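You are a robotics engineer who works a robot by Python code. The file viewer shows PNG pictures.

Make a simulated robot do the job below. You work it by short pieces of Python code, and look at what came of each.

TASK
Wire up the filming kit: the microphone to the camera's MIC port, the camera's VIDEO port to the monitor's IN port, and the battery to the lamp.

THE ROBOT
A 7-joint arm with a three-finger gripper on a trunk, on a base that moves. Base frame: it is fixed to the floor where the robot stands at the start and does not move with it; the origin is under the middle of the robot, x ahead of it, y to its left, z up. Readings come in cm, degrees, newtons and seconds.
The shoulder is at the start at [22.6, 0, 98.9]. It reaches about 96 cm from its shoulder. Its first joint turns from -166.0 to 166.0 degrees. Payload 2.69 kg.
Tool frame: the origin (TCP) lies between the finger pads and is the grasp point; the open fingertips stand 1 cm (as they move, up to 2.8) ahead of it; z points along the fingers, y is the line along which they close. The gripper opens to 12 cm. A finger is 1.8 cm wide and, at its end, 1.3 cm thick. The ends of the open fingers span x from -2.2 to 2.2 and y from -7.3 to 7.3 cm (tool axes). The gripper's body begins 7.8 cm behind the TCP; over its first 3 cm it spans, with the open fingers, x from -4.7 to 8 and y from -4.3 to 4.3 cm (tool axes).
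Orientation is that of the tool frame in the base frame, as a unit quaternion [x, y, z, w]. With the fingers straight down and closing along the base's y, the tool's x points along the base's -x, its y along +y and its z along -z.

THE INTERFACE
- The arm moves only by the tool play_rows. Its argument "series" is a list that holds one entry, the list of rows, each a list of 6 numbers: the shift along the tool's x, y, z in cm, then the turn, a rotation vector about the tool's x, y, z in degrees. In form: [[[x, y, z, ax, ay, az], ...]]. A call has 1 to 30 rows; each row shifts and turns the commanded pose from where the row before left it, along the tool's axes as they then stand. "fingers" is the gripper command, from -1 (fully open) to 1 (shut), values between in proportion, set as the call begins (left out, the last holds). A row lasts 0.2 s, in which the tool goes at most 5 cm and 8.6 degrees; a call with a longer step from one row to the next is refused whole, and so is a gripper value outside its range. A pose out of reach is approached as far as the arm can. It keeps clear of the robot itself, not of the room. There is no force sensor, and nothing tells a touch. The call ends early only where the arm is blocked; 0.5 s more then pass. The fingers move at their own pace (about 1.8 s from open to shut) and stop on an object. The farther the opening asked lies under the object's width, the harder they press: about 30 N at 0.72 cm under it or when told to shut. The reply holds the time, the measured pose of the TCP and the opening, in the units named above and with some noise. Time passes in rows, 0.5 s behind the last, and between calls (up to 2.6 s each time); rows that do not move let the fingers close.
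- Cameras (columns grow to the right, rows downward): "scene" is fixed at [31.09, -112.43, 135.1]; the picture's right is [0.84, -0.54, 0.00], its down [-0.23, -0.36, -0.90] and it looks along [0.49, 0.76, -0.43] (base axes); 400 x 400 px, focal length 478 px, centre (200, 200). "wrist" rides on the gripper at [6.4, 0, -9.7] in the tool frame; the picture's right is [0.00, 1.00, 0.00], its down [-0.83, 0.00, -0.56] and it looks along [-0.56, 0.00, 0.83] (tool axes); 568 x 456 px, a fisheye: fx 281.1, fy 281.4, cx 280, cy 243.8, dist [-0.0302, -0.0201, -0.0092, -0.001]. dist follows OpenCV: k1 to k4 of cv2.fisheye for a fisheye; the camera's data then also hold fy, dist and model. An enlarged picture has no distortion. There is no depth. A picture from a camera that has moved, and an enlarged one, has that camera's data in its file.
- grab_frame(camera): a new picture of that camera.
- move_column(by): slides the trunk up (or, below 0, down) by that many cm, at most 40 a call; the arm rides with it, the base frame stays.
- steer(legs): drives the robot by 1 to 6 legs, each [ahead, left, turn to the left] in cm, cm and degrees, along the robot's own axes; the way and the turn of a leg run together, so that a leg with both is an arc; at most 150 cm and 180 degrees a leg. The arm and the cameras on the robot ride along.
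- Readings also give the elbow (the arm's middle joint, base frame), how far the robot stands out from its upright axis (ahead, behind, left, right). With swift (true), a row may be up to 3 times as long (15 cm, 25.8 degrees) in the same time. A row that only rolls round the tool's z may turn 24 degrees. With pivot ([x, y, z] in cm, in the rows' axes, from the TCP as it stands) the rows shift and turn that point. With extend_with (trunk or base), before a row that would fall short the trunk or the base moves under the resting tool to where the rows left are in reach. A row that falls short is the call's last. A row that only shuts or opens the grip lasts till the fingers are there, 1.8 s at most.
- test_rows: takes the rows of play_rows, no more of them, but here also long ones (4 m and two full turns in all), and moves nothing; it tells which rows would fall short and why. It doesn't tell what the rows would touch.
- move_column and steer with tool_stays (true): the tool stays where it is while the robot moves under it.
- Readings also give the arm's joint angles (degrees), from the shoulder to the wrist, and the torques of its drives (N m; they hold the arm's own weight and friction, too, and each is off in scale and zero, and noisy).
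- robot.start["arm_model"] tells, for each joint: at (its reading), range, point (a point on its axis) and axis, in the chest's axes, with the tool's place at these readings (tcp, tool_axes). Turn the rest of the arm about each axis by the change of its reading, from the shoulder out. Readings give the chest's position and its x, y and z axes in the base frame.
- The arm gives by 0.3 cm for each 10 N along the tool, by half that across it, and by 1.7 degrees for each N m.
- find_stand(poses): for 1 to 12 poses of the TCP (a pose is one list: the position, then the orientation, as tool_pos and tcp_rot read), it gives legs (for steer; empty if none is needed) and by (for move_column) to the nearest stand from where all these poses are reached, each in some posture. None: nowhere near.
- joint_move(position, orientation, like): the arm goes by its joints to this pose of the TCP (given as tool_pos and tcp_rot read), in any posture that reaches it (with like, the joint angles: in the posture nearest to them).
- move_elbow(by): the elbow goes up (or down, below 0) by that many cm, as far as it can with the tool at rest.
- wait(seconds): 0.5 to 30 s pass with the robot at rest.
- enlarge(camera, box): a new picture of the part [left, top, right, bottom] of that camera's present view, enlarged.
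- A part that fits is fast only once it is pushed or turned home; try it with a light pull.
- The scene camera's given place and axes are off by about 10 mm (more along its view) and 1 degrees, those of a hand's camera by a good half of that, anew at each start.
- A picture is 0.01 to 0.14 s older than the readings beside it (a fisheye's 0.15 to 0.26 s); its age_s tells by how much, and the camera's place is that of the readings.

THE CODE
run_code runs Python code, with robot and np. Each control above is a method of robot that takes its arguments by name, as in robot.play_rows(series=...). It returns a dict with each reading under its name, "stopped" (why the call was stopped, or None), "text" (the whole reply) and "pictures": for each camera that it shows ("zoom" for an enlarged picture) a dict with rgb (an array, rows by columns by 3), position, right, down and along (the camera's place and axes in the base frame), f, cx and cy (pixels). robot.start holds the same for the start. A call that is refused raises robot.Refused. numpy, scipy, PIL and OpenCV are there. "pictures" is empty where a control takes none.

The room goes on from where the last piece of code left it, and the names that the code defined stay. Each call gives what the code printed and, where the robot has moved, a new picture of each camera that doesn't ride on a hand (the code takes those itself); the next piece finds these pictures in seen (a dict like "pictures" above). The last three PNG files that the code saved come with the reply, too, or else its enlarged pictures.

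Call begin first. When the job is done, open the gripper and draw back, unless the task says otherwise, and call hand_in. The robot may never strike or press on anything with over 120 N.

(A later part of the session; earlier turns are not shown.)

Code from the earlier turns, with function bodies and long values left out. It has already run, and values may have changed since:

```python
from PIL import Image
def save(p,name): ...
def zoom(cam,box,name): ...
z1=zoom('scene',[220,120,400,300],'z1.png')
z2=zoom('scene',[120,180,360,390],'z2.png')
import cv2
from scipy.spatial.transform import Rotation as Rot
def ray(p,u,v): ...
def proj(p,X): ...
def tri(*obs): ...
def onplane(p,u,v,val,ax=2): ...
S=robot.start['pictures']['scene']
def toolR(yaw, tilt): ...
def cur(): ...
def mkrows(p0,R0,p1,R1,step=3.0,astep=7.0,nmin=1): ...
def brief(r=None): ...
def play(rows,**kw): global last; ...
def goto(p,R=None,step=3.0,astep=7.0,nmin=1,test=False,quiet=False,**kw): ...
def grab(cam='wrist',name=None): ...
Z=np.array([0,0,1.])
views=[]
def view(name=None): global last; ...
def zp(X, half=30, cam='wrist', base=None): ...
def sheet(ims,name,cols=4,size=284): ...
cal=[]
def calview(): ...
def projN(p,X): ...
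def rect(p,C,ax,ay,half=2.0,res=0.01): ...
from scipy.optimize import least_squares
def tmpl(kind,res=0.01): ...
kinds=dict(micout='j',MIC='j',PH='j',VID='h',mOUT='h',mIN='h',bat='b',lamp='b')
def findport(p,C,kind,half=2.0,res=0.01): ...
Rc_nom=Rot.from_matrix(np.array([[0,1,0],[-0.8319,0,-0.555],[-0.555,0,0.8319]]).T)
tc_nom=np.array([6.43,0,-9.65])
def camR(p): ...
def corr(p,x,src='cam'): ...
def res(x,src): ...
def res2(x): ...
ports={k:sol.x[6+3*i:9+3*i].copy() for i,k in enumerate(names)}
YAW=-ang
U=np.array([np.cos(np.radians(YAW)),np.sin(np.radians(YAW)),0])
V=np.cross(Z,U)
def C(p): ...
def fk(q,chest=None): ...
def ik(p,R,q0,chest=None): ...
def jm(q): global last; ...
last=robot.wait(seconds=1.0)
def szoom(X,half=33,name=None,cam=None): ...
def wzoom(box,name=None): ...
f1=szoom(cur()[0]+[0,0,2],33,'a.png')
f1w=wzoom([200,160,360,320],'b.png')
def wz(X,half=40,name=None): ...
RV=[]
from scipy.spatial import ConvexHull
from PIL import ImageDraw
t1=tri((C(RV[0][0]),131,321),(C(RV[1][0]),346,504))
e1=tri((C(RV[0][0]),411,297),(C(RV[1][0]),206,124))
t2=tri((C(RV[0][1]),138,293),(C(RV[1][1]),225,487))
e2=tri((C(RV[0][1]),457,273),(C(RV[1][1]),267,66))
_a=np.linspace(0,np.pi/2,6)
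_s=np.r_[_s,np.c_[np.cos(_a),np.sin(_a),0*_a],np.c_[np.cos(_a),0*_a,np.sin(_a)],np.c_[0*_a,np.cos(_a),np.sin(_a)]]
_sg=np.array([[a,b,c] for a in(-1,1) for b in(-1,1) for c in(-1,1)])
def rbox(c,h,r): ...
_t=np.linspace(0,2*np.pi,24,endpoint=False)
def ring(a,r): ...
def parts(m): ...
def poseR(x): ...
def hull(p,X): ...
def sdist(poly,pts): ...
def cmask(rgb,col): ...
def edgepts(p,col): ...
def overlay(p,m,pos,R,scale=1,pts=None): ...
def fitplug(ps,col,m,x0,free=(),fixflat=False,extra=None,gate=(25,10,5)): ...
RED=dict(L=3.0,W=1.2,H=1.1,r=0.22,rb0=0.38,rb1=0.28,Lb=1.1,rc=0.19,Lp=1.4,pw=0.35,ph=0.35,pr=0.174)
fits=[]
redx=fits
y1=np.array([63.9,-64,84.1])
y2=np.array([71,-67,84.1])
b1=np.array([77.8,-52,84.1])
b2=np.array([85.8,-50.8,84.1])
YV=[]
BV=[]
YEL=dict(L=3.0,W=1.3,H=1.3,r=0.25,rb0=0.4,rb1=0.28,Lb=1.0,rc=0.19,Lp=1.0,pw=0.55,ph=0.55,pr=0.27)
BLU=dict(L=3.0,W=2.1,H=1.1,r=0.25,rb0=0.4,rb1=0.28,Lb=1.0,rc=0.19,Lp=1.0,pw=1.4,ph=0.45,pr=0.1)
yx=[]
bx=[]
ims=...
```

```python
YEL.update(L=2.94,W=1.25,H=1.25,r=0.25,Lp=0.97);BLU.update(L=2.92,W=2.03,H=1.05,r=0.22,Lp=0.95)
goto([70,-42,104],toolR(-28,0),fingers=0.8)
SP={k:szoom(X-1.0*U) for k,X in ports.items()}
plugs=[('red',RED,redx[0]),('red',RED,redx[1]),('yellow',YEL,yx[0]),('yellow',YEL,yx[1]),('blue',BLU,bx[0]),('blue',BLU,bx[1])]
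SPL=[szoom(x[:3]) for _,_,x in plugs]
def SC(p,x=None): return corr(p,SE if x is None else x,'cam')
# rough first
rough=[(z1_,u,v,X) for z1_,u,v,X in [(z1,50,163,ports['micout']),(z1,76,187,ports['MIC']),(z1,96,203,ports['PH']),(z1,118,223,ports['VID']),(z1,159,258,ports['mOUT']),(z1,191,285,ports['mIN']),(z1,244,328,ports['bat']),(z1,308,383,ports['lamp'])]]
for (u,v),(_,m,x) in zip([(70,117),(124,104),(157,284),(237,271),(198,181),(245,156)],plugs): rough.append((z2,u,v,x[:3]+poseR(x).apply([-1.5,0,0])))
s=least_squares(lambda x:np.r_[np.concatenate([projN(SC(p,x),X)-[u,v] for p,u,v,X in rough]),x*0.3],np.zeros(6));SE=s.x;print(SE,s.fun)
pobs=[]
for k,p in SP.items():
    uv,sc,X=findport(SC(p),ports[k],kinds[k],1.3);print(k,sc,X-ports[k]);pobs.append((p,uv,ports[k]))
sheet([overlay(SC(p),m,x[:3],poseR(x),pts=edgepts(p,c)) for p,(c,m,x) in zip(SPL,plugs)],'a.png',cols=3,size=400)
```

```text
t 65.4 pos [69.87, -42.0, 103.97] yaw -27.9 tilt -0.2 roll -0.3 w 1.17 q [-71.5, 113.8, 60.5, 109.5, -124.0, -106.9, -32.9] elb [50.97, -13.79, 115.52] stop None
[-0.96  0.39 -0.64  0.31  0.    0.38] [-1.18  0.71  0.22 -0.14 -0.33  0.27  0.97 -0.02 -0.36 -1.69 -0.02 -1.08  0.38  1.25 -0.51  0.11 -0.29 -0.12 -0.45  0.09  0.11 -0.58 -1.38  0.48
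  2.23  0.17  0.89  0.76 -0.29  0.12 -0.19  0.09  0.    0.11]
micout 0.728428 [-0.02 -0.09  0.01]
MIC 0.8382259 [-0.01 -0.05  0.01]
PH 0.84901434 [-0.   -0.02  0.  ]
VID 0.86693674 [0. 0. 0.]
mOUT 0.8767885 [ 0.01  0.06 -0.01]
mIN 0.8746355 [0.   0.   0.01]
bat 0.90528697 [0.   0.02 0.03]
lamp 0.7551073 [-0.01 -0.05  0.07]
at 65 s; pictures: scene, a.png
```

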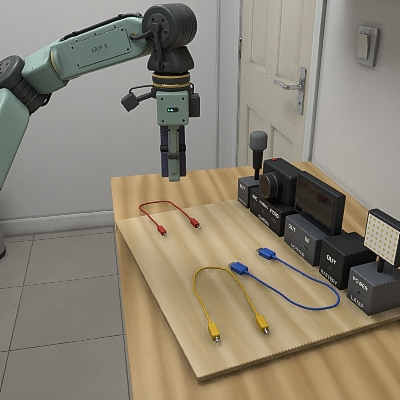

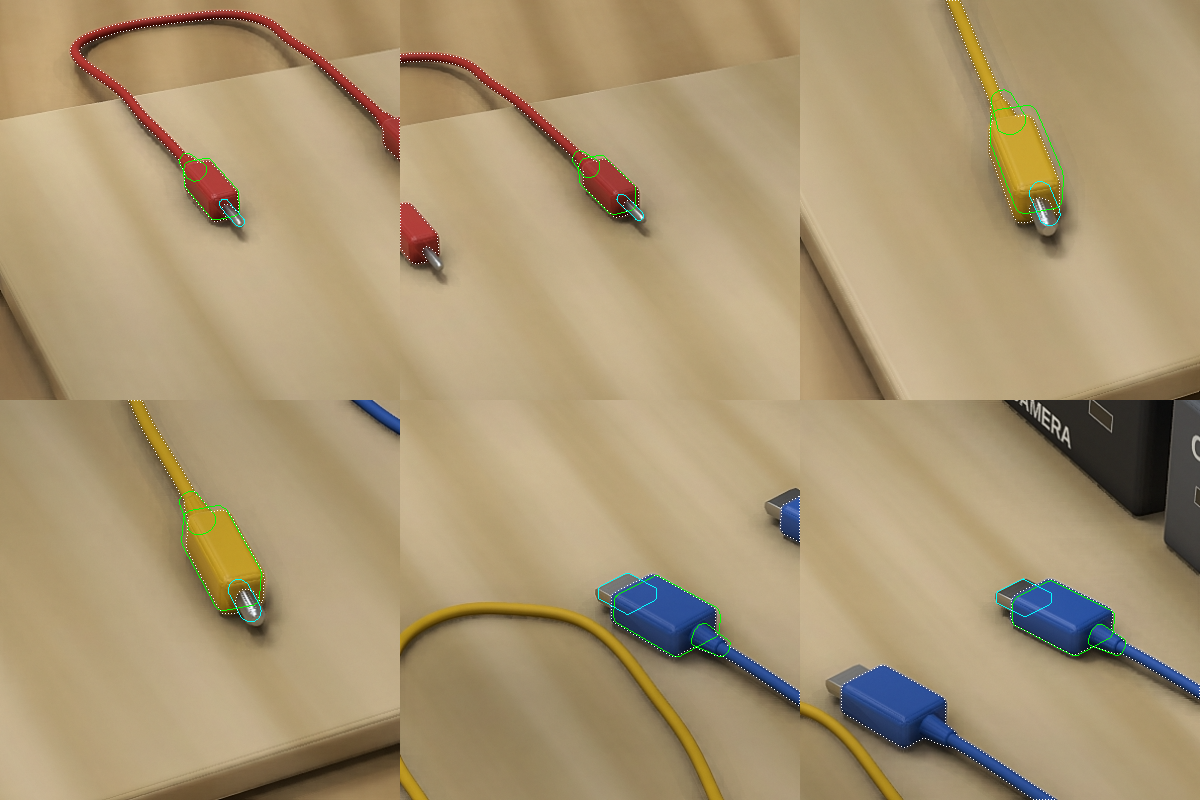

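```python
pl_obs=[]
for p,(c,m,x) in zip(SPL,plugs):
    x=x.copy();x[2]=83.42+{'red':0.6,'yellow':0.65,'blue':0.55}[c]
    q=SC(p);e=edgepts(p,c);P=parts(m);hs=[hull(q,x[:3]+poseR(x).apply(P[k])) for k in('body','boot','cable')]
    d=np.zeros(2)
    for g in(15,6,3):
        s_=np.array([sdist(h+d,e) for h in hs]);sel=e[(abs(s_.min(0))<g)&(s_.argmin(0)<2)]
        d=least_squares(lambda d:np.array([sdist(h+d,sel) for h in hs]).min(0),d,loss='soft_l1').x
    X=x[:3]+poseR(x).apply([-1.5,0,0]);pl_obs.append((p,projN(q,X)+d,X));print(c,d)
s=least_squares(lambda x:np.r_[np.concatenate([projN(SC(p,x),X)-uv for p,uv,X in pobs]),0.5*np.concatenate([projN(SC(p,x),X)-uv for p,uv,X in pl_obs]),x*0.5],SE);SE=s.x;print(SE,s.fun)
def intool(p,u,v,ax,val):
    o,d=ray(p,u,v);o=p['tR'].inv().apply(o-p['tp']);d=p['tR'].inv().apply(d);return o+d*(val-o[ax])/d[ax]
for u,v in [(303,684),(619,668),(297,360),(620,347)]: print(intool(SC(f1),u/2-.25,v/2-.25,1,0.58))
for u,v in [(412,754),(545,748)]: print(intool(SC(f1),u/2,v/2,1,-1.6))
X,e=tri((SC(f1),303/2,684/2),(C(f1w),271,101));print(f1['tR'].inv().apply(X-f1['tp']),e)
print(intool(C(f1w),190,186,0,0.9),intool(C(f1w),198,290,0,-0.9),intool(C(f1w),271,101,0,2.1))
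```

```text
red [-0.43  1.18]
red [3.01 1.24]
yellow [-2.5   2.67]
yellow [ 3.68 -0.74]
blue [-4.39 -2.3 ]
blue [-2.42 -0.66]
[-0.71  0.52 -0.54  0.39 -0.13  0.51] [-0.77 -0.11 -0.42 -0.03 -0.08 -0.13  0.17 -0.1   1.16  0.14  0.2  -0.36  0.65  0.24 -0.92 -0.16  0.02  0.15 -1.57 -0.07  0.53 -1.03 -2.23  0.42
  2.01  1.31  1.24  0.33 -0.35  0.26 -0.27  0.2  -0.06  0.25]
[2.21 0.58 2.48]
[-2.17  0.58  2.5 ]
[ 2.23  0.58 -2.42]
[-2.13  0.58 -2.37]
[ 0.94 -1.6   2.48]
[-0.86 -1.6   2.5 ]
[2.22 0.57 2.49] [0.02 0.02]
[ 0.9  -0.63  2.62] [-0.9  -0.62  2.61] [2.1  0.56 2.87]
at 65 s; pictures: none, as the robot has not moved
```

```python
O=ports['MIC']
def dev(X): X=np.array(X)-O; return np.array([X@U,X@V,X[2]])
print({k:dev(X) for k,X in ports.items()})
s1=SC(z1);v0=C(views[0]);v1=C(cal[1][0])
for n,a,b in [('lens',(s1,98,147),(v1,181,340)),('camtop',(s1,97,92),(v1,291,396)),('button',(s1,121,87),(v1,271,402)),('monL',(s1,174,116),(v0,328,391)),('monR',(s1,256,172),(v0,163,386)),('lamp',(s1,331,201),(v0,85,377)),('michead',(s1,85,45),(v0,498,365))]:
    X,e=tri(a,b);print(n,dev(X),e)
goto([74,-42,100],toolR(-11,0),fingers=0.8);view()
szoom(cur()[0]+[0,0,10],70,'a.png')
g=szoom(cur()[0]+[0,0,10],70)
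pts=[]
im=Image.fromarray(cv2.resize(g['rgb'],(800,800),interpolation=cv2.INTER_CUBIC));d=ImageDraw.Draw(im)
tp,tR=cur()
for y in(-4.3,0,4.3):
    uv=projN(SC(g),tp+tR.apply([[-4.7,y,-7.8],[-4.7,y,-10.8],[8,y,-10.8],[8,y,-7.8],[-4.7,y,-7.8]]))*2;d.line([tuple(x) for x in uv],fill=(255,0,0))
im.save('a.png')
```

```text
{'micout': array([-0.02,  6.38,  0.01]), 'MIC': array([0., 0., 0.]), 'PH': array([ 0.01, -4.19,  0.  ]), 'VID': array([ 0.01, -8.89,  0.  ]), 'mOUT': array([  0.05, -16.09,  -0.01]), 'mIN': array([  0.02, -21.47,   0.  ]), 'bat': array([  0.02, -29.28,  -0.  ]), 'lamp': array([ -0.03, -37.26,   0.01])}
lens [-0.67 -5.22  6.79] [0. 0.]
camtop [2.63 1.29 9.9 ] [0.09 0.09]
button [ 4.64 -0.08 10.54] [0.02 0.02]
monL [  3.17 -12.13  11.92] [0.07 0.07]
monR [  2.66 -25.07  11.93] [0.01 0.01]
lamp [  2.85 -33.68  13.  ] [0.16 0.16]
michead [ 3.95  6.59 13.12] [0.01 0.01]
t 66.5 pos [74.13, -42.14, 99.84] yaw -11.0 tilt -0.1 roll 0.1 w 1.17 q [-69.0, 114.3, 69.5, 106.7, -119.6, -101.0, -45.3] elb [52.43, -14.71, 114.93] stop None
at 67 s; pictures: scene, a.png
```

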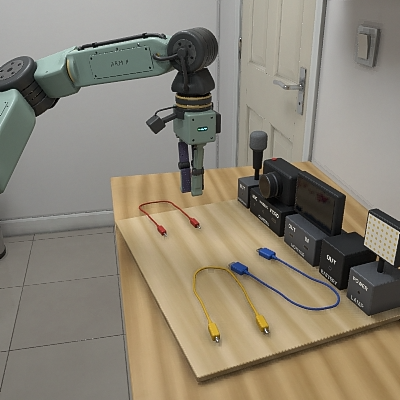

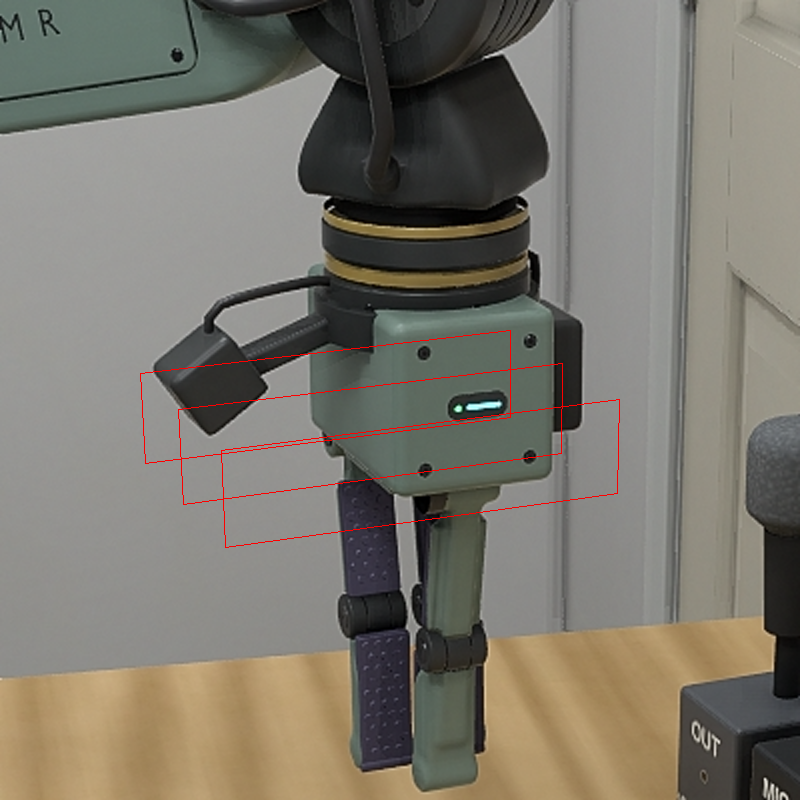

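```python
BOARD=83.42
def fcmd(w): return float(np.clip(1-(w+0.04)/6,-1,1))
def tipz(w): return 2.8-(4.8-np.sqrt(4.8**2-((w-4.5)/2)**2))
def fine(p,R=None,tol=0.05,atol=0.3,n=3,quiet=False):
    global last
    for i in range(n):
        p0,R0=cur();R1=R0 if R is None else R
        ea=np.linalg.norm((R0.inv()*R1).as_rotvec(degrees=True))
        if np.linalg.norm(p0-p)<tol and ea<atol: break
        goto(p,R1 if ea>=atol else R0,quiet=True)
    if not quiet: brief()
def grasp_pose(x,tilt,w,ahead=0.15,clear=0.03):
    th=np.radians(tilt);a=np.array([np.cos(np.radians(x[3])),np.sin(np.radians(x[3])),0]);tz=tipz(w)
    p=np.array(x[:3])-(2.2*np.cos(th)+tz*np.sin(th)+ahead)*a
    p[2]=BOARD+clear+tz*np.cos(th)+2.2*np.sin(th)
    return p,toolR(x[3],tilt)
gp,gR=grasp_pose(redx[1],7,1.9);print(gp)
goto(gp+[0,0,8],gR,fingers=fcmd(2.2));goto(gp+[0,0,2.5],gR);fine(gp+[0,0,2.5],gR)
view('w.png');a=wz(redx[1][:3]+poseR(redx[1]).apply([-1.5,0,0]),45);b=szoom(redx[1][:3])
sheet([overlay(C(a),RED,redx[1][:3],poseR(redx[1])),overlay(SC(b),RED,redx[1][:3],poseR(redx[1]))],'a.png',cols=2,size=568)
```

```text
[ 80.99 -29.92  86.32]
t 70.2 pos [81.1, -30.03, 94.39] yaw -97.0 tilt 7.3 roll 0.1 w 2.26 q [-74.7, 102.1, 73.5, 93.9, -110.2, -101.7, 61.5] elb [50.68, -10.61, 107.57] stop None
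t 71.0 pos [80.78, -29.76, 88.63] yaw -97.1 tilt 6.7 roll 0.2 w 2.26 q [-76.3, 97.4, 77.4, 98.6, -105.3, -97.7, 60.7] elb [50.41, -9.45, 104.25] stop None
t 72.6 pos [81.04, -30.04, 88.89] yaw -96.9 tilt 7.0 roll -0.1 w 2.26 q [-75.8, 98.5, 77.9, 97.7, -106.5, -97.4, 61.0] elb [50.59, -9.79, 104.92] stop None
at 73 s; pictures: scene, w.png, a.png
```

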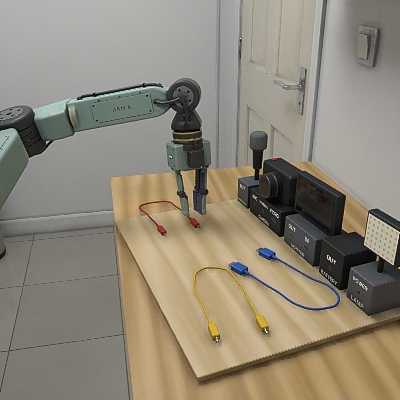

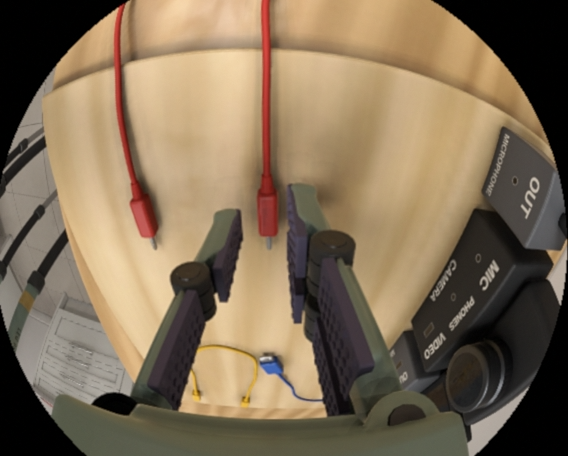

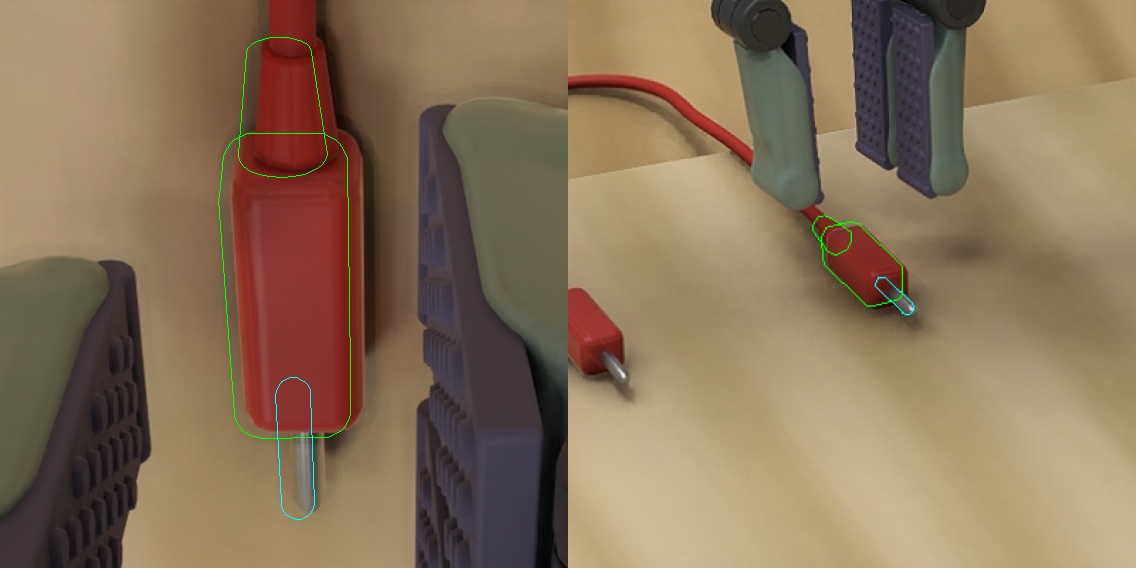

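```python
def fit1(ps,col,m,x0,prior,gate=(25,10,4)):
    x0=np.array(x0,float);prior=np.array(prior,float)
    return fitplug(ps,col,m,x0,extra=lambda x:(x[:6]-x0)/prior,gate=gate)
X0=redx[1].copy();p00,R00=cur()
def probe():
    a=wz(X0[:3]+poseR(X0).apply([-1.5,0,0]),45)
    x,_,rms,_=fit1([C(a)],'red',RED,X0,[1,1,0.001,5,0.01,0.01])
    p,R=cur()
    print('read',R00.inv().apply(p-p00),(R00.inv()*R).as_rotvec(degrees=True),'plug',R00.inv().apply(x[:3]-X0[:3]),'%.2f'%x[3],'trunk',last['chest position'])
probe()
for row in ([0,0,0,0,0,0],[0,.1,0,0,0,0],[0,.1,0,0,0,0],[0,.1,0,0,0,0],[0,-.1,0,0,0,0],[0,-.1,0,0,0,0],[0,-.1,0,0,0,0],[0,0,-.1,0,0,0],[0,0,-.1,0,0,0],[0,0,.1,0,0,0],[0,0,.1,0,0,0]):
    play([row]);print(row[:3],end=' ');probe()
```

```text
read [0. 0. 0.] [0. 0. 0.] plug [ 0.08  0.11 -0.01] -97.17 trunk [22.39, -38.35, 98.86]
[0, 0, 0] read [ 0.   -0.    0.01] [0. 0. 0.] plug [ 0.08  0.11 -0.01] -97.27 trunk [22.39, -38.35, 98.86]
[0, 0.1, 0] read [0.14 0.08 0.03] [-0.01 -0.16  0.  ] plug [ 0.23  0.2  -0.03] -97.36 trunk [22.39, -38.35, 98.86]
[0, 0.1, 0] read [0.14 0.07 0.04] [0.01 0.   0.16] plug [ 0.21  0.04 -0.02] -97.51 trunk [22.39, -38.35, 98.86]
[0, 0.1, 0] read [-0.04  0.35  0.02] [0.01 0.   0.16] plug [ 0.06  0.24 -0.01] -97.57 trunk [22.4, -38.36, 98.86]
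[0, -0.1, 0] read [0.02 0.13 0.06] [0.01 0.   0.16] plug [ 0.18 -0.08 -0.02] -97.67 trunk [22.39, -38.35, 98.86]
[0, -0.1, 0] read [-0.19  0.02  0.07] [0.01 0.   0.16] plug [-0.08 -0.09  0.01] -97.61 trunk [22.39, -38.35, 98.86]
[0, -0.1, 0] read [ 0.05 -0.07  0.04] [0.01 0.   0.16] plug [ 0.2  -0.05 -0.02] -97.57 trunk [22.39, -38.35, 98.86]
[0, 0, -0.1] read [ 0.04 -0.06  0.05] [0.01 0.   0.16] plug [ 0.14  0.06 -0.02] -97.58 trunk [22.39, -38.35, 98.86]
[0, 0, -0.1] read [-0.07 -0.07 -0.12] [0.01 0.   0.16] plug [-0.07  0.05  0.01] -97.48 trunk [22.38, -38.35, 98.87]
[0, 0, 0.1] read [-0.07 -0.07 -0.12] [0.01 0.   0.16] plug [-0.05  0.14  0.01] -97.57 trunk [22.39, -38.35, 98.86]
[0, 0, 0.1] read [-0.04 -0.2   0.21] [-0.   -0.17  0.09] plug [0.12 0.01 0.04] -97.64 trunk [22.39, -38.35, 98.86]
at 78 s; pictures: scene, 227_zoom.png, 229_zoom.png, 231_zoom.png
```

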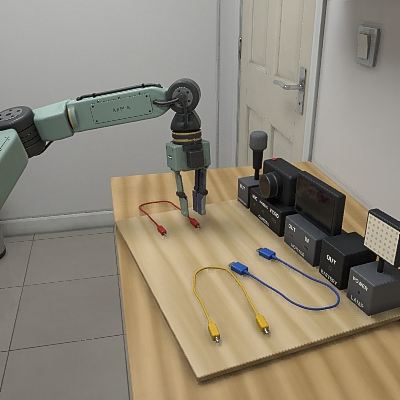

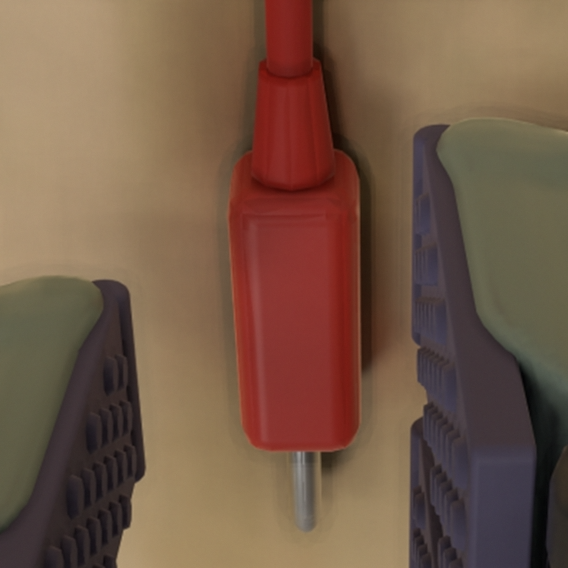

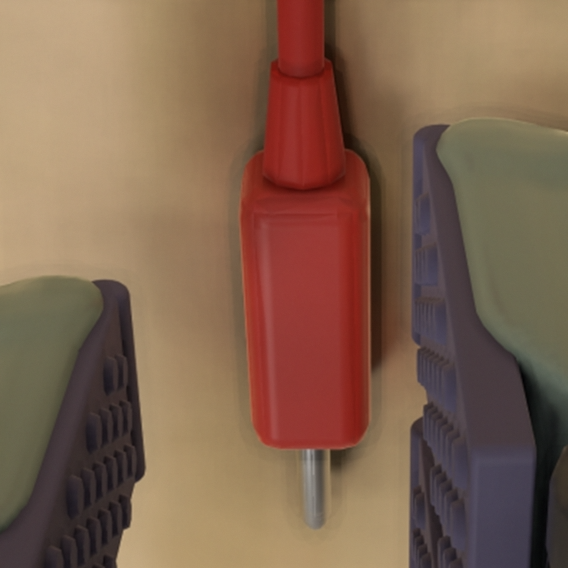

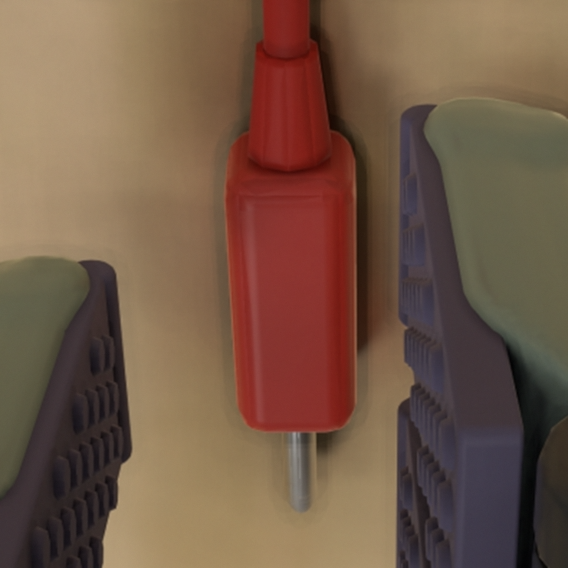

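```python
def settle(t=0.5):
    global last
    last=robot.wait(seconds=t)
settle();p00,R00=cur();f00=fk(last['joint angles'])[0]
def probe(pm=None):
    a=wz(X0[:3]+poseR(X0).apply([-1.5,0,0]),45);p,R=cur()
    a['tp'],a['tR']=p00,R00
    x,_,rms,_=fit1([C(a)],'red',RED,X0,[1,1,0.001,5,0.01,0.01])
    cp=a['position']-camR(a).apply(Rc_nom.inv().apply(tc_nom))
    print('mv',R00.inv().apply(pm-p00) if pm is not None else '','read',R00.inv().apply(p-p00),'cam',R00.inv().apply(cp-p00),'fk',R00.inv().apply(fk(last['joint angles'])[0]-f00),'img',-R00.inv().apply(x[:3]-X0[:3])[:2],'%.2f'%x[3])
probe(p00)
for row in ([0,.1,0,0,0,0],[0,.1,0,0,0,0],[0,.1,0,0,0,0],[0,-.1,0,0,0,0],[0,-.1,0,0,0,0],[0,-.1,0,0,0,0],[.1,0,0,0,0,0],[.1,0,0,0,0,0],[-.1,0,0,0,0,0],[-.1,0,0,0,0,0],[0,.03,0,0,0,0],[0,-.03,0,0,0,0]):
    play([row]);pm=cur()[0];settle();print(row[:3],end=' ');probe(pm)
Image.new('RGB',(8,8)).save('n.png')
```

```text
mv [0. 0. 0.] read [0. 0. 0.] cam [ 0.09  0.04 -0.17] fk [0. 0. 0.] img [-0.05 -0.01] -97.35
[0, 0.1, 0] mv [ 0.18  0.3  -0.11] read [ 0.17  0.28 -0.11] cam [ 0.07  0.14 -0.11] fk [0.02 0.12 0.02] img [0.   0.13] -97.46
[0, 0.1, 0] mv [ 0.05  0.29 -0.22] read [ 0.06  0.29 -0.21] cam [ 0.13  0.32 -0.23] fk [-0.12  0.27 -0.03] img [-0.08  0.26] -97.48
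[0, 0.1, 0] mv [-0.06  0.45 -0.11] read [-0.05  0.45 -0.12] cam [-0.15  0.47 -0.05] fk [-0.11  0.36 -0.06] img [-0.09  0.35] -97.32
[0, -0.1, 0] mv [ 0.22  0.29 -0.16] read [ 0.21  0.29 -0.15] cam [-0.02  0.38 -0.1 ] fk [-0.13  0.27  0.02] img [-0.09  0.26] -97.47
[0, -0.1, 0] mv [ 0.21  0.3  -0.15] read [ 0.04  0.3  -0.03] cam [-0.14  0.2  -0.15] fk [-0.13  0.14 -0.02] img [-0.04  0.26] -97.23
[0, -0.1, 0] mv [-0.03  0.07 -0.12] read [-0.03  0.08 -0.13] cam [-0.12  0.21 -0.14] fk [-0.17  0.08 -0.06] img [-0.16  0.05] -97.41
[0.1, 0, 0] mv [ 0.15  0.16 -0.19] read [ 0.14  0.16 -0.18] cam [ 0.07  0.26 -0.07] fk [-0.07  0.09 -0.04] img [-0.07  0.09] -97.47
[0.1, 0, 0] mv [ 0.18  0.27 -0.19] read [ 0.18  0.26 -0.18] cam [ 0.13  0.03 -0.07] fk [ 0.02  0.14 -0.05] img [0.02 0.13] -97.51
[-0.1, 0, 0] mv [ 0.17  0.26 -0.18] read [ 0.17  0.26 -0.19] cam [ 0.13  0.03 -0.07] fk [ 0.02  0.14 -0.05] img [0.02 0.13] -97.47
[-0.1, 0, 0] mv [0.18 0.15 0.01] read [0.19 0.16 0.01] cam [ 0.05  0.24 -0.09] fk [-0.03  0.11 -0.04] img [-0.07  0.09] -97.46
[0, 0.03, 0] mv [0.19 0.16 0.01] read [0.19 0.16 0.01] cam [ 0.05  0.25 -0.09] fk [-0.03  0.11 -0.04] img [-0.07  0.09] -97.49
[0, -0.03, 0] mv [0.19 0.16 0.01] read [ 0.19  0.16 -0.  ] cam [ 0.05  0.25 -0.09] fk [-0.03  0.11 -0.04] img [-0.05  0.08] -97.20
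at 89 s; pictures: scene, n.png
```

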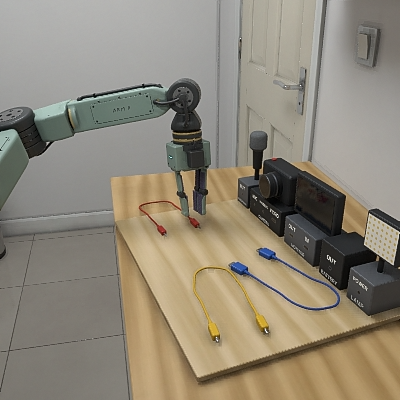

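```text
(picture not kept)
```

```python
print(last['trunk travel left (down, up)'],last['chest axes'],last['robot x, y, heading'])
CH=[np.array([22.42,-38.35,98.98]),Rot.from_euler('z',-11.25,degrees=True).as_matrix()];TR0=4.7
LOG=[]
def chest(): return (CH[0]+[0,0,TR0-last['trunk travel left (down, up)'][1]],CH[1])
_c={'id':None}
def cur():
    if _c['id'] is last: return _c['v'][0].copy(),_c['v'][1]
    q=np.array(last['joint angles']);p,R,_=fk(q,chest())
    rp=np.array(last['tool_pos'])-p;rr=(Rot.from_quat(last['tcp_rot'])*R.inv()).as_rotvec(degrees=True)
    if not LOG or np.linalg.norm(LOG[-1][3]-last['tool_pos'])>0.025: LOG.append((q,rp,rr,np.array(last['tool_pos'])))
    Q=np.array([l[0] for l in LOG]);w=1/(1+(((Q-q)**2).sum(1)/12**2))**2
    dp=(w[:,None]*np.array([l[1] for l in LOG])).sum(0)/w.sum();dr=(w[:,None]*np.array([l[2] for l in LOG])).sum(0)/w.sum()
    _c['id']=last;_c['v']=(p+dp,Rot.from_rotvec(dr,degrees=True)*R);_c['off']=(dp,dr,w.sum())
    return _c['v'][0].copy(),_c['v'][1]
def brief(r=None):
    p,R=cur();R=R.as_matrix()
    yaw=np.degrees(np.arctan2(-R[0,1],R[1,1])); tilt=np.degrees(np.arctan2(-R[2,0],-R[2,2]))
    print('t',last['time'],'pos',p,'(read',last['tool_pos'],') yaw %.1f tilt %.1f roll %.1f'%(yaw,tilt,np.degrees(np.arcsin(R[2,1]))),'w',last['width'],'q',last['joint angles'],'stop',last['stopped'])
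def rel(d,step=1.0,nmin=1,quiet=False,**kw):
    goto(cur()[0]+np.array(d,float),None,step=step,nmin=nmin,quiet=quiet,**kw)
def grip(w,rows=3):
    play([[0]*6]*rows,fingers=fcmd(w) if w>0 else 1.0)
for dz in(.3,.3,-.3,-.3,.3,-.3): rel([0,0,dz],quiet=True);cur()
print(np.array([np.r_[l[1],l[2]] for l in LOG]))
settle();brief()
def meas(col,m,x0,prior,name='a.png',scene=True,half=45,gate=(25,10,4),off=-1.0):
    X=np.array(x0[:3])+poseR(x0).apply([off,0,0])
    ps=[C(wz(X,half))]
    if scene: ps.append(SC(szoom(X,cam=SC(S))))
    x,_,rms,sel=fit1(ps,col,m,x0,prior,gate)
    ims=[overlay(p,m,x[:3],poseR(x),pts=s_) for p,s_ in zip(ps,sel)]
    if name: sheet(ims,name,cols=len(ims),size=568)
    tp,tR=cur();print('plug',x,'rms %.2f'%rms,'in tool',tR.inv().apply(x[:3]-tp))
    return x,ps
x,_=meas('red',RED,redx[1],[1,1,0.01,5,0.01,0.01])
gp,gR=grasp_pose(x,7,1.9);print(gp)
fine(gp+[0,0,1.0],gR,tol=0.08);grip(1.9);settle();x,_=meas('red',RED,x,[1,1,0.01,5,0.01,0.01],'b.png')
```

```text
[-56.8, 4.5] [[0.9808, -0.1951, 0.0], [0.1951, 0.9808, 0.0], [0.0, 0.0, 1.0]] [9.89, -35.89, -11.4]
[[-0.08  0.03 -0.4   0.07  0.02 -0.07]
 [-0.02  0.04 -0.26  0.02  0.03  0.04]
 [-0.03  0.05 -0.29  0.02  0.02  0.04]
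 [ 0.   -0.05 -0.29  0.    0.01 -0.13]
 [-0.14  0.04 -0.34  0.01  0.03 -0.04]
 [-0.11 -0.   -0.22  0.01  0.08 -0.13]
 [-0.06  0.05 -0.44  0.09 -0.01 -0.02]]
t 92.6 pos [ 80.96 -30.    88.85] (read [80.96, -29.97, 88.74] ) yaw -97.1 tilt 7.1 roll 0.0 w 2.26 q [-75.8, 97.8, 77.3, 97.9, -106.0, -97.9, 60.8] stop None
plug [ 80.73 -32.49  84.03 -97.48   0.02   0.01] rms 1.20 in tool [-1.88  0.07  5.09]
[ 81.07 -29.86  86.32]
t 93.3 pos [ 81.05 -29.85  87.31] (read [81.11, -29.89, 87.27] ) yaw -97.5 tilt 7.1 roll -0.0 w 2.26 q [-76.1, 97.2, 79.0, 98.4, -105.2, -96.4, 61.6] stop None
plug [ 80.79 -32.51  84.03 -97.45   0.02   0.01] rms 1.33 in tool [-2.25  0.01  3.58]
at 95 s; pictures: scene, a.png, b.png
```

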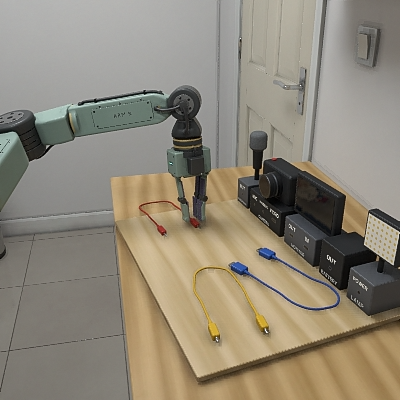

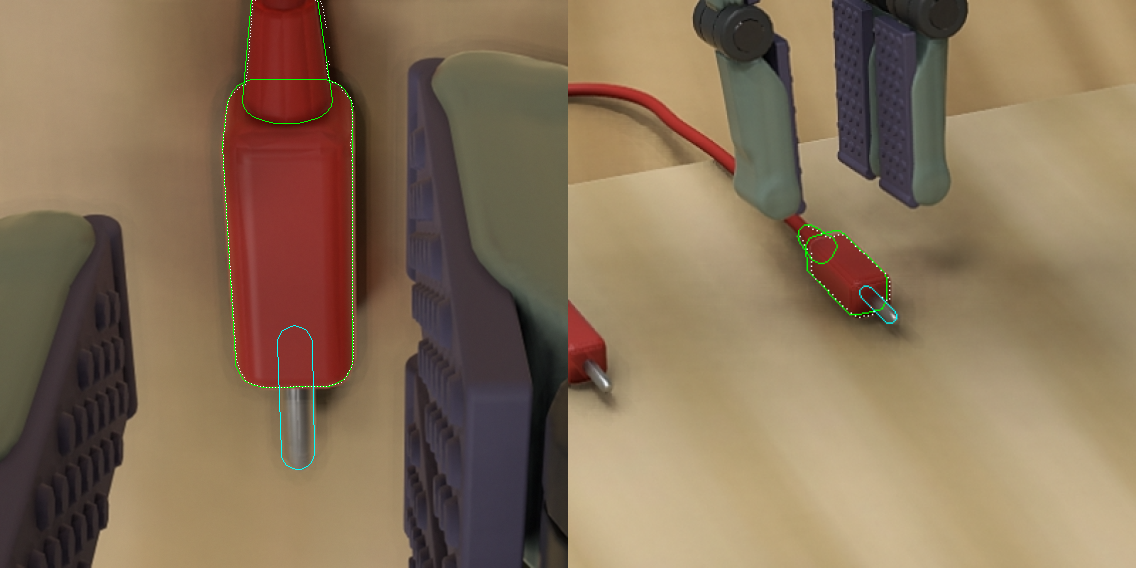

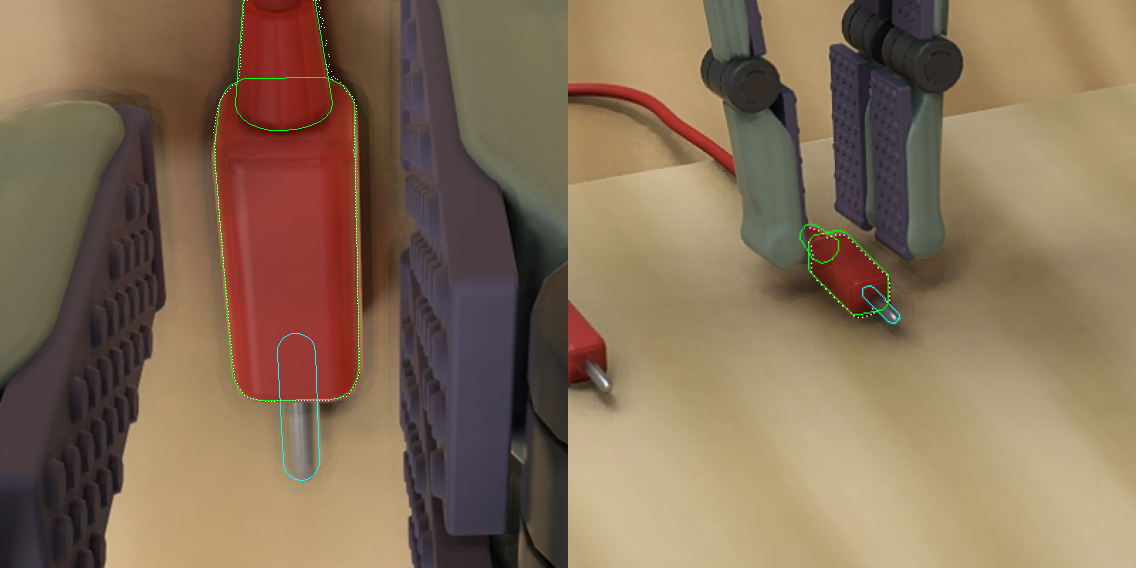

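```python
gp,gR=grasp_pose(x,7,1.8);goto(gp,None,step=0.4);print(last['joint torques'])
grip(1.3,4);brief()
gp2,_=grasp_pose(x,7,1.15);rel([0,0,gp2[2]-cur()[0][2]]);print(last['joint torques'])
grip(0,6);settle();brief();print(last['joint torques'])
xg,_=meas('red',RED,x,[1,1,1,5,3,3],'a.png')
```

```text
t 95.4 pos [ 81.1  -29.89  86.42] (read [81.1, -29.84, 86.48] ) yaw -97.6 tilt 7.0 roll -0.0 w 1.98 q [-76.1, 96.4, 79.6, 98.8, -104.3, -95.9, 61.6] stop None
[1.9, 14.91, -7.89, 0.32, -0.17, 0.07, 0.21]
t 96.6 pos [ 81.09 -29.86  86.41] (read [81.11, -29.85, 86.44] ) yaw -97.5 tilt 6.8 roll -0.3 w 1.35 q [-75.9, 96.5, 79.7, 98.6, -104.3, -96.2, 61.5] stop None
t 97.0 pos [ 81.14 -29.87  86.41] (read [81.12, -29.92, 86.51] ) yaw -97.6 tilt 6.7 roll -0.2 w 1.35 q [-75.9, 96.5, 79.7, 98.7, -104.1, -96.1, 61.5] stop None
[1.34, 13.7, -6.69, 0.47, 0.01, 0.0, 0.24]
t 99.3 pos [ 81.19 -29.9   86.38] (read [81.15, -30.02, 86.37] ) yaw -97.7 tilt 7.0 roll 0.1 w 1.18 q [-76.0, 96.3, 79.6, 98.7, -104.1, -95.9, 61.7] stop None
[1.18, 14.36, -6.81, 0.77, -0.28, -0.91, 0.19]
plug [ 80.78 -32.49  84.04 -97.81  -1.31  -0.12] rms 1.35 in tool [-2.32 -0.06  2.64]
at 99 s; pictures: scene, a.png
```

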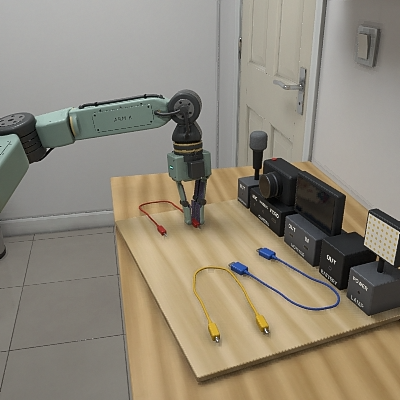

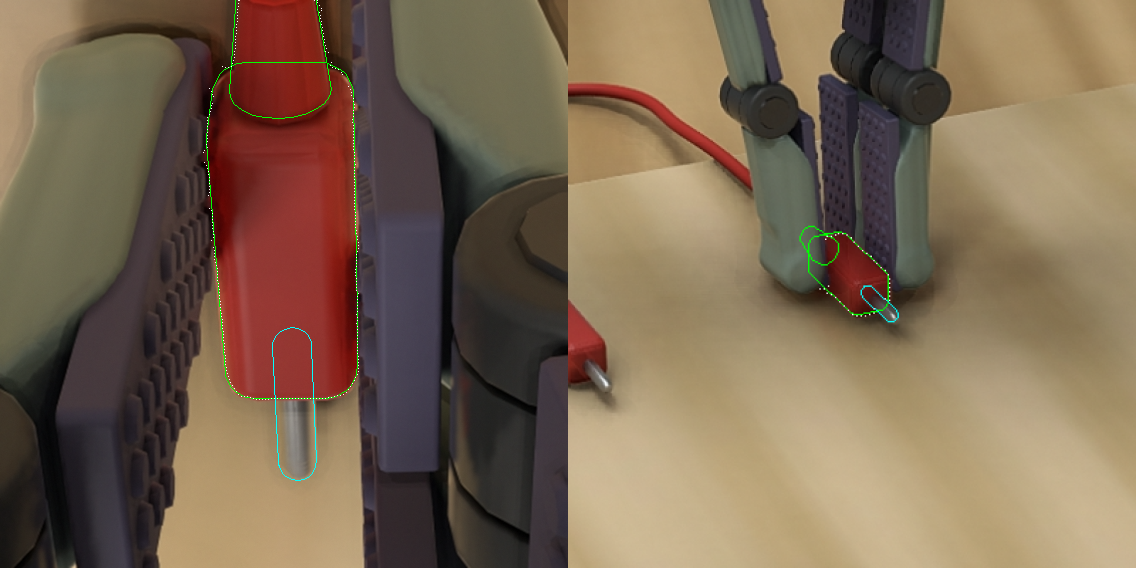

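```python
def toTool(x):
    tp,tR=cur();return (tR.inv().apply(np.array(x[:3])-tp),tR.inv()*poseR(x))
def fromTool(G):
    tp,tR=cur();return np.r_[tp+tR.apply(G[0]),(tR*G[1]).as_euler('ZYX',degrees=True)]
G=toTool(xg)
rel([0,0,3],step=0.7);settle()
xg,_=meas('red',RED,fromTool(G),[1,1,1,5,3,3],'a.png');G=toTool(xg);view('w.png')
```

```text
t 100.7 pos [ 81.09 -29.86  89.17] (read [81.07, -29.8, 89.13] ) yaw -97.2 tilt 7.0 roll -0.1 w 1.18 q [-75.7, 98.6, 77.6, 97.3, -106.6, -97.8, 61.4] stop None
plug [ 80.7  -32.48  86.68 -97.65   3.99  -0.58] rms 1.43 in tool [-2.35 -0.07  2.74]
at 102 s; pictures: scene, a.png, w.png
```

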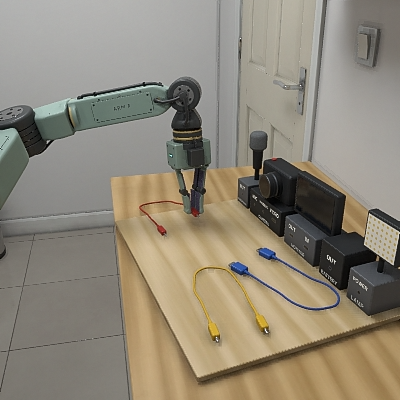

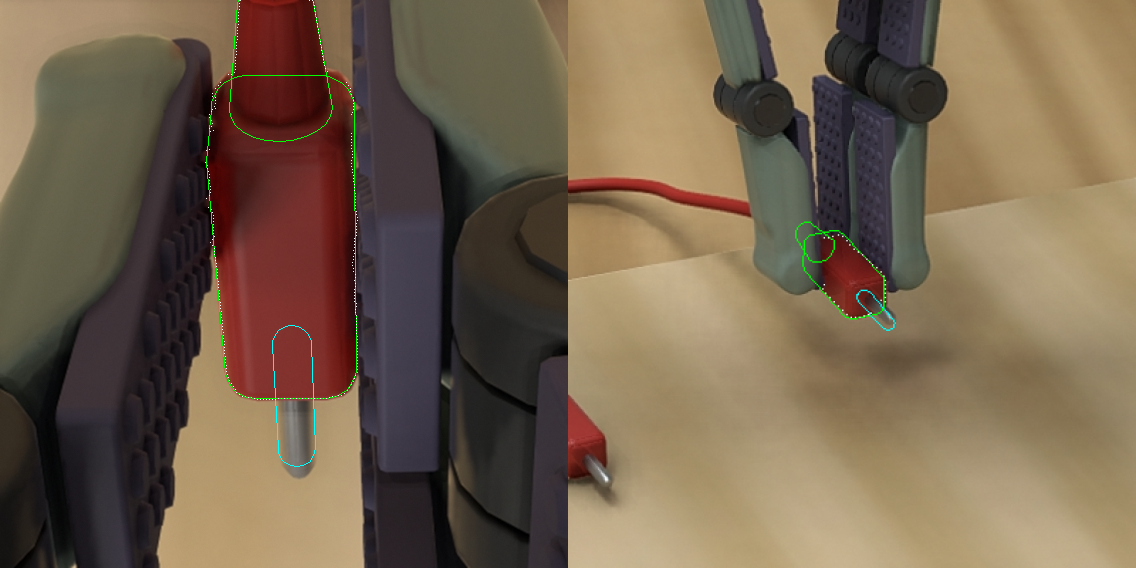

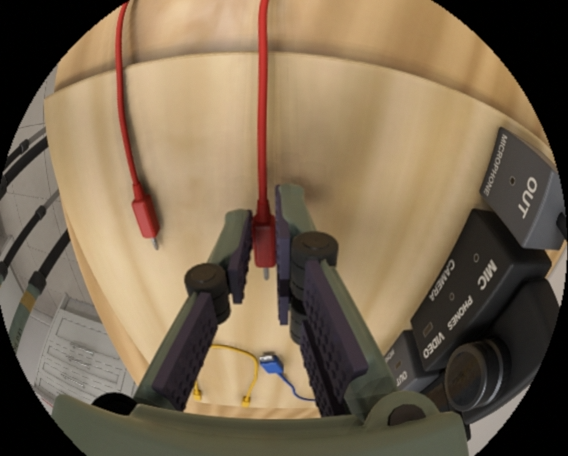

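```python
G=(np.array([-2.32,-0.05,2.64]),toolR(0,7).inv()*Rot.from_euler('z',-0.1,degrees=True))
def tool_for(G,front,yaw=None):
    Rp=Rot.from_euler('z',YAW if yaw is None else yaw,degrees=True);tR=Rp*G[1].inv()
    return np.array(front)-tR.apply(G[0]),tR
p,R=tool_for(G,ports['micout']-8*U+0.5*Z)
goto(p,R,step=1.5,astep=4)
p,R=tool_for(G,ports['micout']-3.4*U)
goto(p,R,step=1.0);fine(p,R,tol=0.1);settle()
view('w.png')
def look(port,m,G,name='a.png',half=45,sh=25):
    x=fromTool(G);X=(ports[port]+x[:3])/2
    ps=[C(wz(X,half)),SC(szoom(X,sh,cam=SC(S)))];ims=[]
    for p in ps:
        sc=568/p['rgb'].shape[0];im=overlay(p,m,x[:3],poseR(x),scale=sc).copy();uv=(projN(p,ports[port])+.5)*sc-.5
        cv2.drawMarker(im,tuple(int(round(a)) for a in uv),(255,0,255),cv2.MARKER_CROSS,9);ims.append(im)
    sheet(ims,name,cols=2,size=568);return ps
ps=look('micout',RED,G)
```

```text
t 106.6 pos [ 86.   -26.49  89.26] (read [86.0, -26.49, 89.26] ) yaw -11.2 tilt 6.9 roll -0.1 w 1.21 q [-75.3, 105.9, 85.0, 93.0, -104.0, -87.3, -19.1] stop None
t 107.9 pos [ 90.57 -27.24  88.65] (read [90.59, -27.24, 88.63] ) yaw -10.6 tilt 7.1 roll 0.3 w 1.21 q [-67.8, 104.5, 86.7, 83.2, -101.8, -88.3, -17.0] stop None
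t 109.2 pos [ 90.45 -27.26  88.86] (read [90.39, -27.26, 88.84] ) yaw -10.6 tilt 7.0 roll -0.1 w 1.21 q [-67.8, 104.5, 86.4, 83.0, -102.1, -88.6, -16.9] stop None
at 110 s; pictures: scene, w.png, a.png
```

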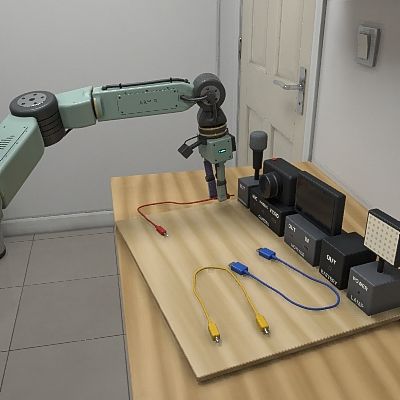

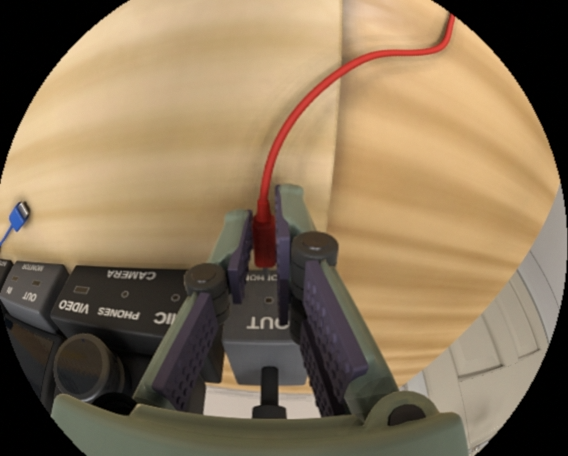

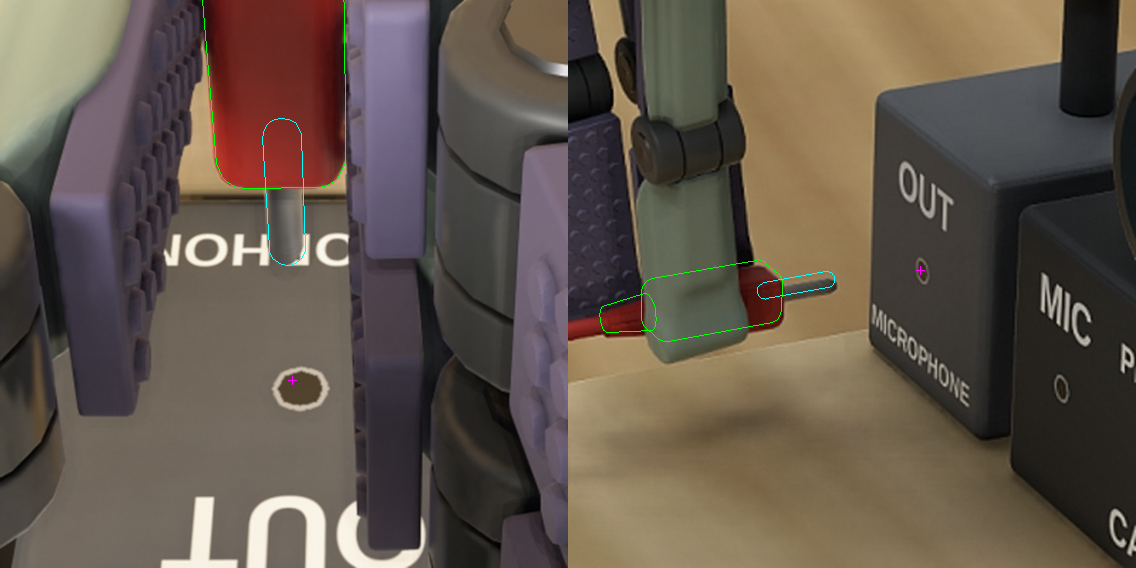

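```python
def relerr(ps,port,pw,psn,portpx=None):
    # pw, psn: pixel of the pin's reference point in the wrist and the scene picture (568 px scale)
    sc=568/ps[1]['rgb'].shape[0];un=lambda a:(np.array(a)+.5)/sc-.5
    Xp,e1=tri((ps[0],*pw),(ps[1],*un(psn)))
    if portpx is None:
        u0,s0,_=findport(ps[0],ports[port],kinds[port],1.3 if kinds[port]=='h' else 0.8);u1,s1,_=findport(ps[1],ports[port],kinds[port],1.3 if kinds[port]=='h' else 0.8)
        print('port px',u0,(u1+.5)*sc-.5,'scores %.2f %.2f'%(s0,s1))
    else: u0,u1=portpx[0],un(portpx[1])
    Xo,e2=tri((ps[0],*u0),(ps[1],*u1));d=Xo-Xp;tp,tR=cur()
    d=np.array([d@U,d@V,d[2]]);print('port - pin (u,v,z)',d,'miss',e1[0].round(3),e2[0].round(3),'port vs map',dev(Xo)-dev(ports[port]),'pin in tool',tR.inv().apply(Xp-tp))
    return d
def dmove(u,v,z,step=0.5,**kw):
    tR=cur()[1];d=tR.inv().apply(u*U+v*V+z*Z);n=int(max(1,np.ceil(np.linalg.norm(d)/step)))
    play([[float(a) for a in d/n]+[0,0,0]]*n,**kw)
d=relerr(ps,'micout',(287,247),(260,284))
dmove(d[0]-0.175-0.5,d[1],d[2]);settle();brief()
ps=look('micout',RED,G,half=30,sh=16)
sheet([ps[0],cv2.resize(ps[1]['rgb'],(568,568),interpolation=cv2.INTER_CUBIC)],'b.png',cols=2,size=568)
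```

```text
port px [300.23 388.1 ] [353.91 270.52] scores 0.76 0.84
port - pin (u,v,z) [ 2.28  0.06 -0.11] miss 0.028 0.038 port vs map [ 0.11  0.08 -0.03] pin in tool [-3.57 -0.06  2.88]
t 111.9 pos [ 92.06 -27.53  88.57] (read [91.97, -27.47, 88.74] ) yaw -10.6 tilt 6.9 roll -0.2 w 1.21 q [-65.0, 104.4, 87.7, 79.0, -102.1, -88.3, -15.5] stop None
at 112 s; pictures: scene, a.png, b.png
```

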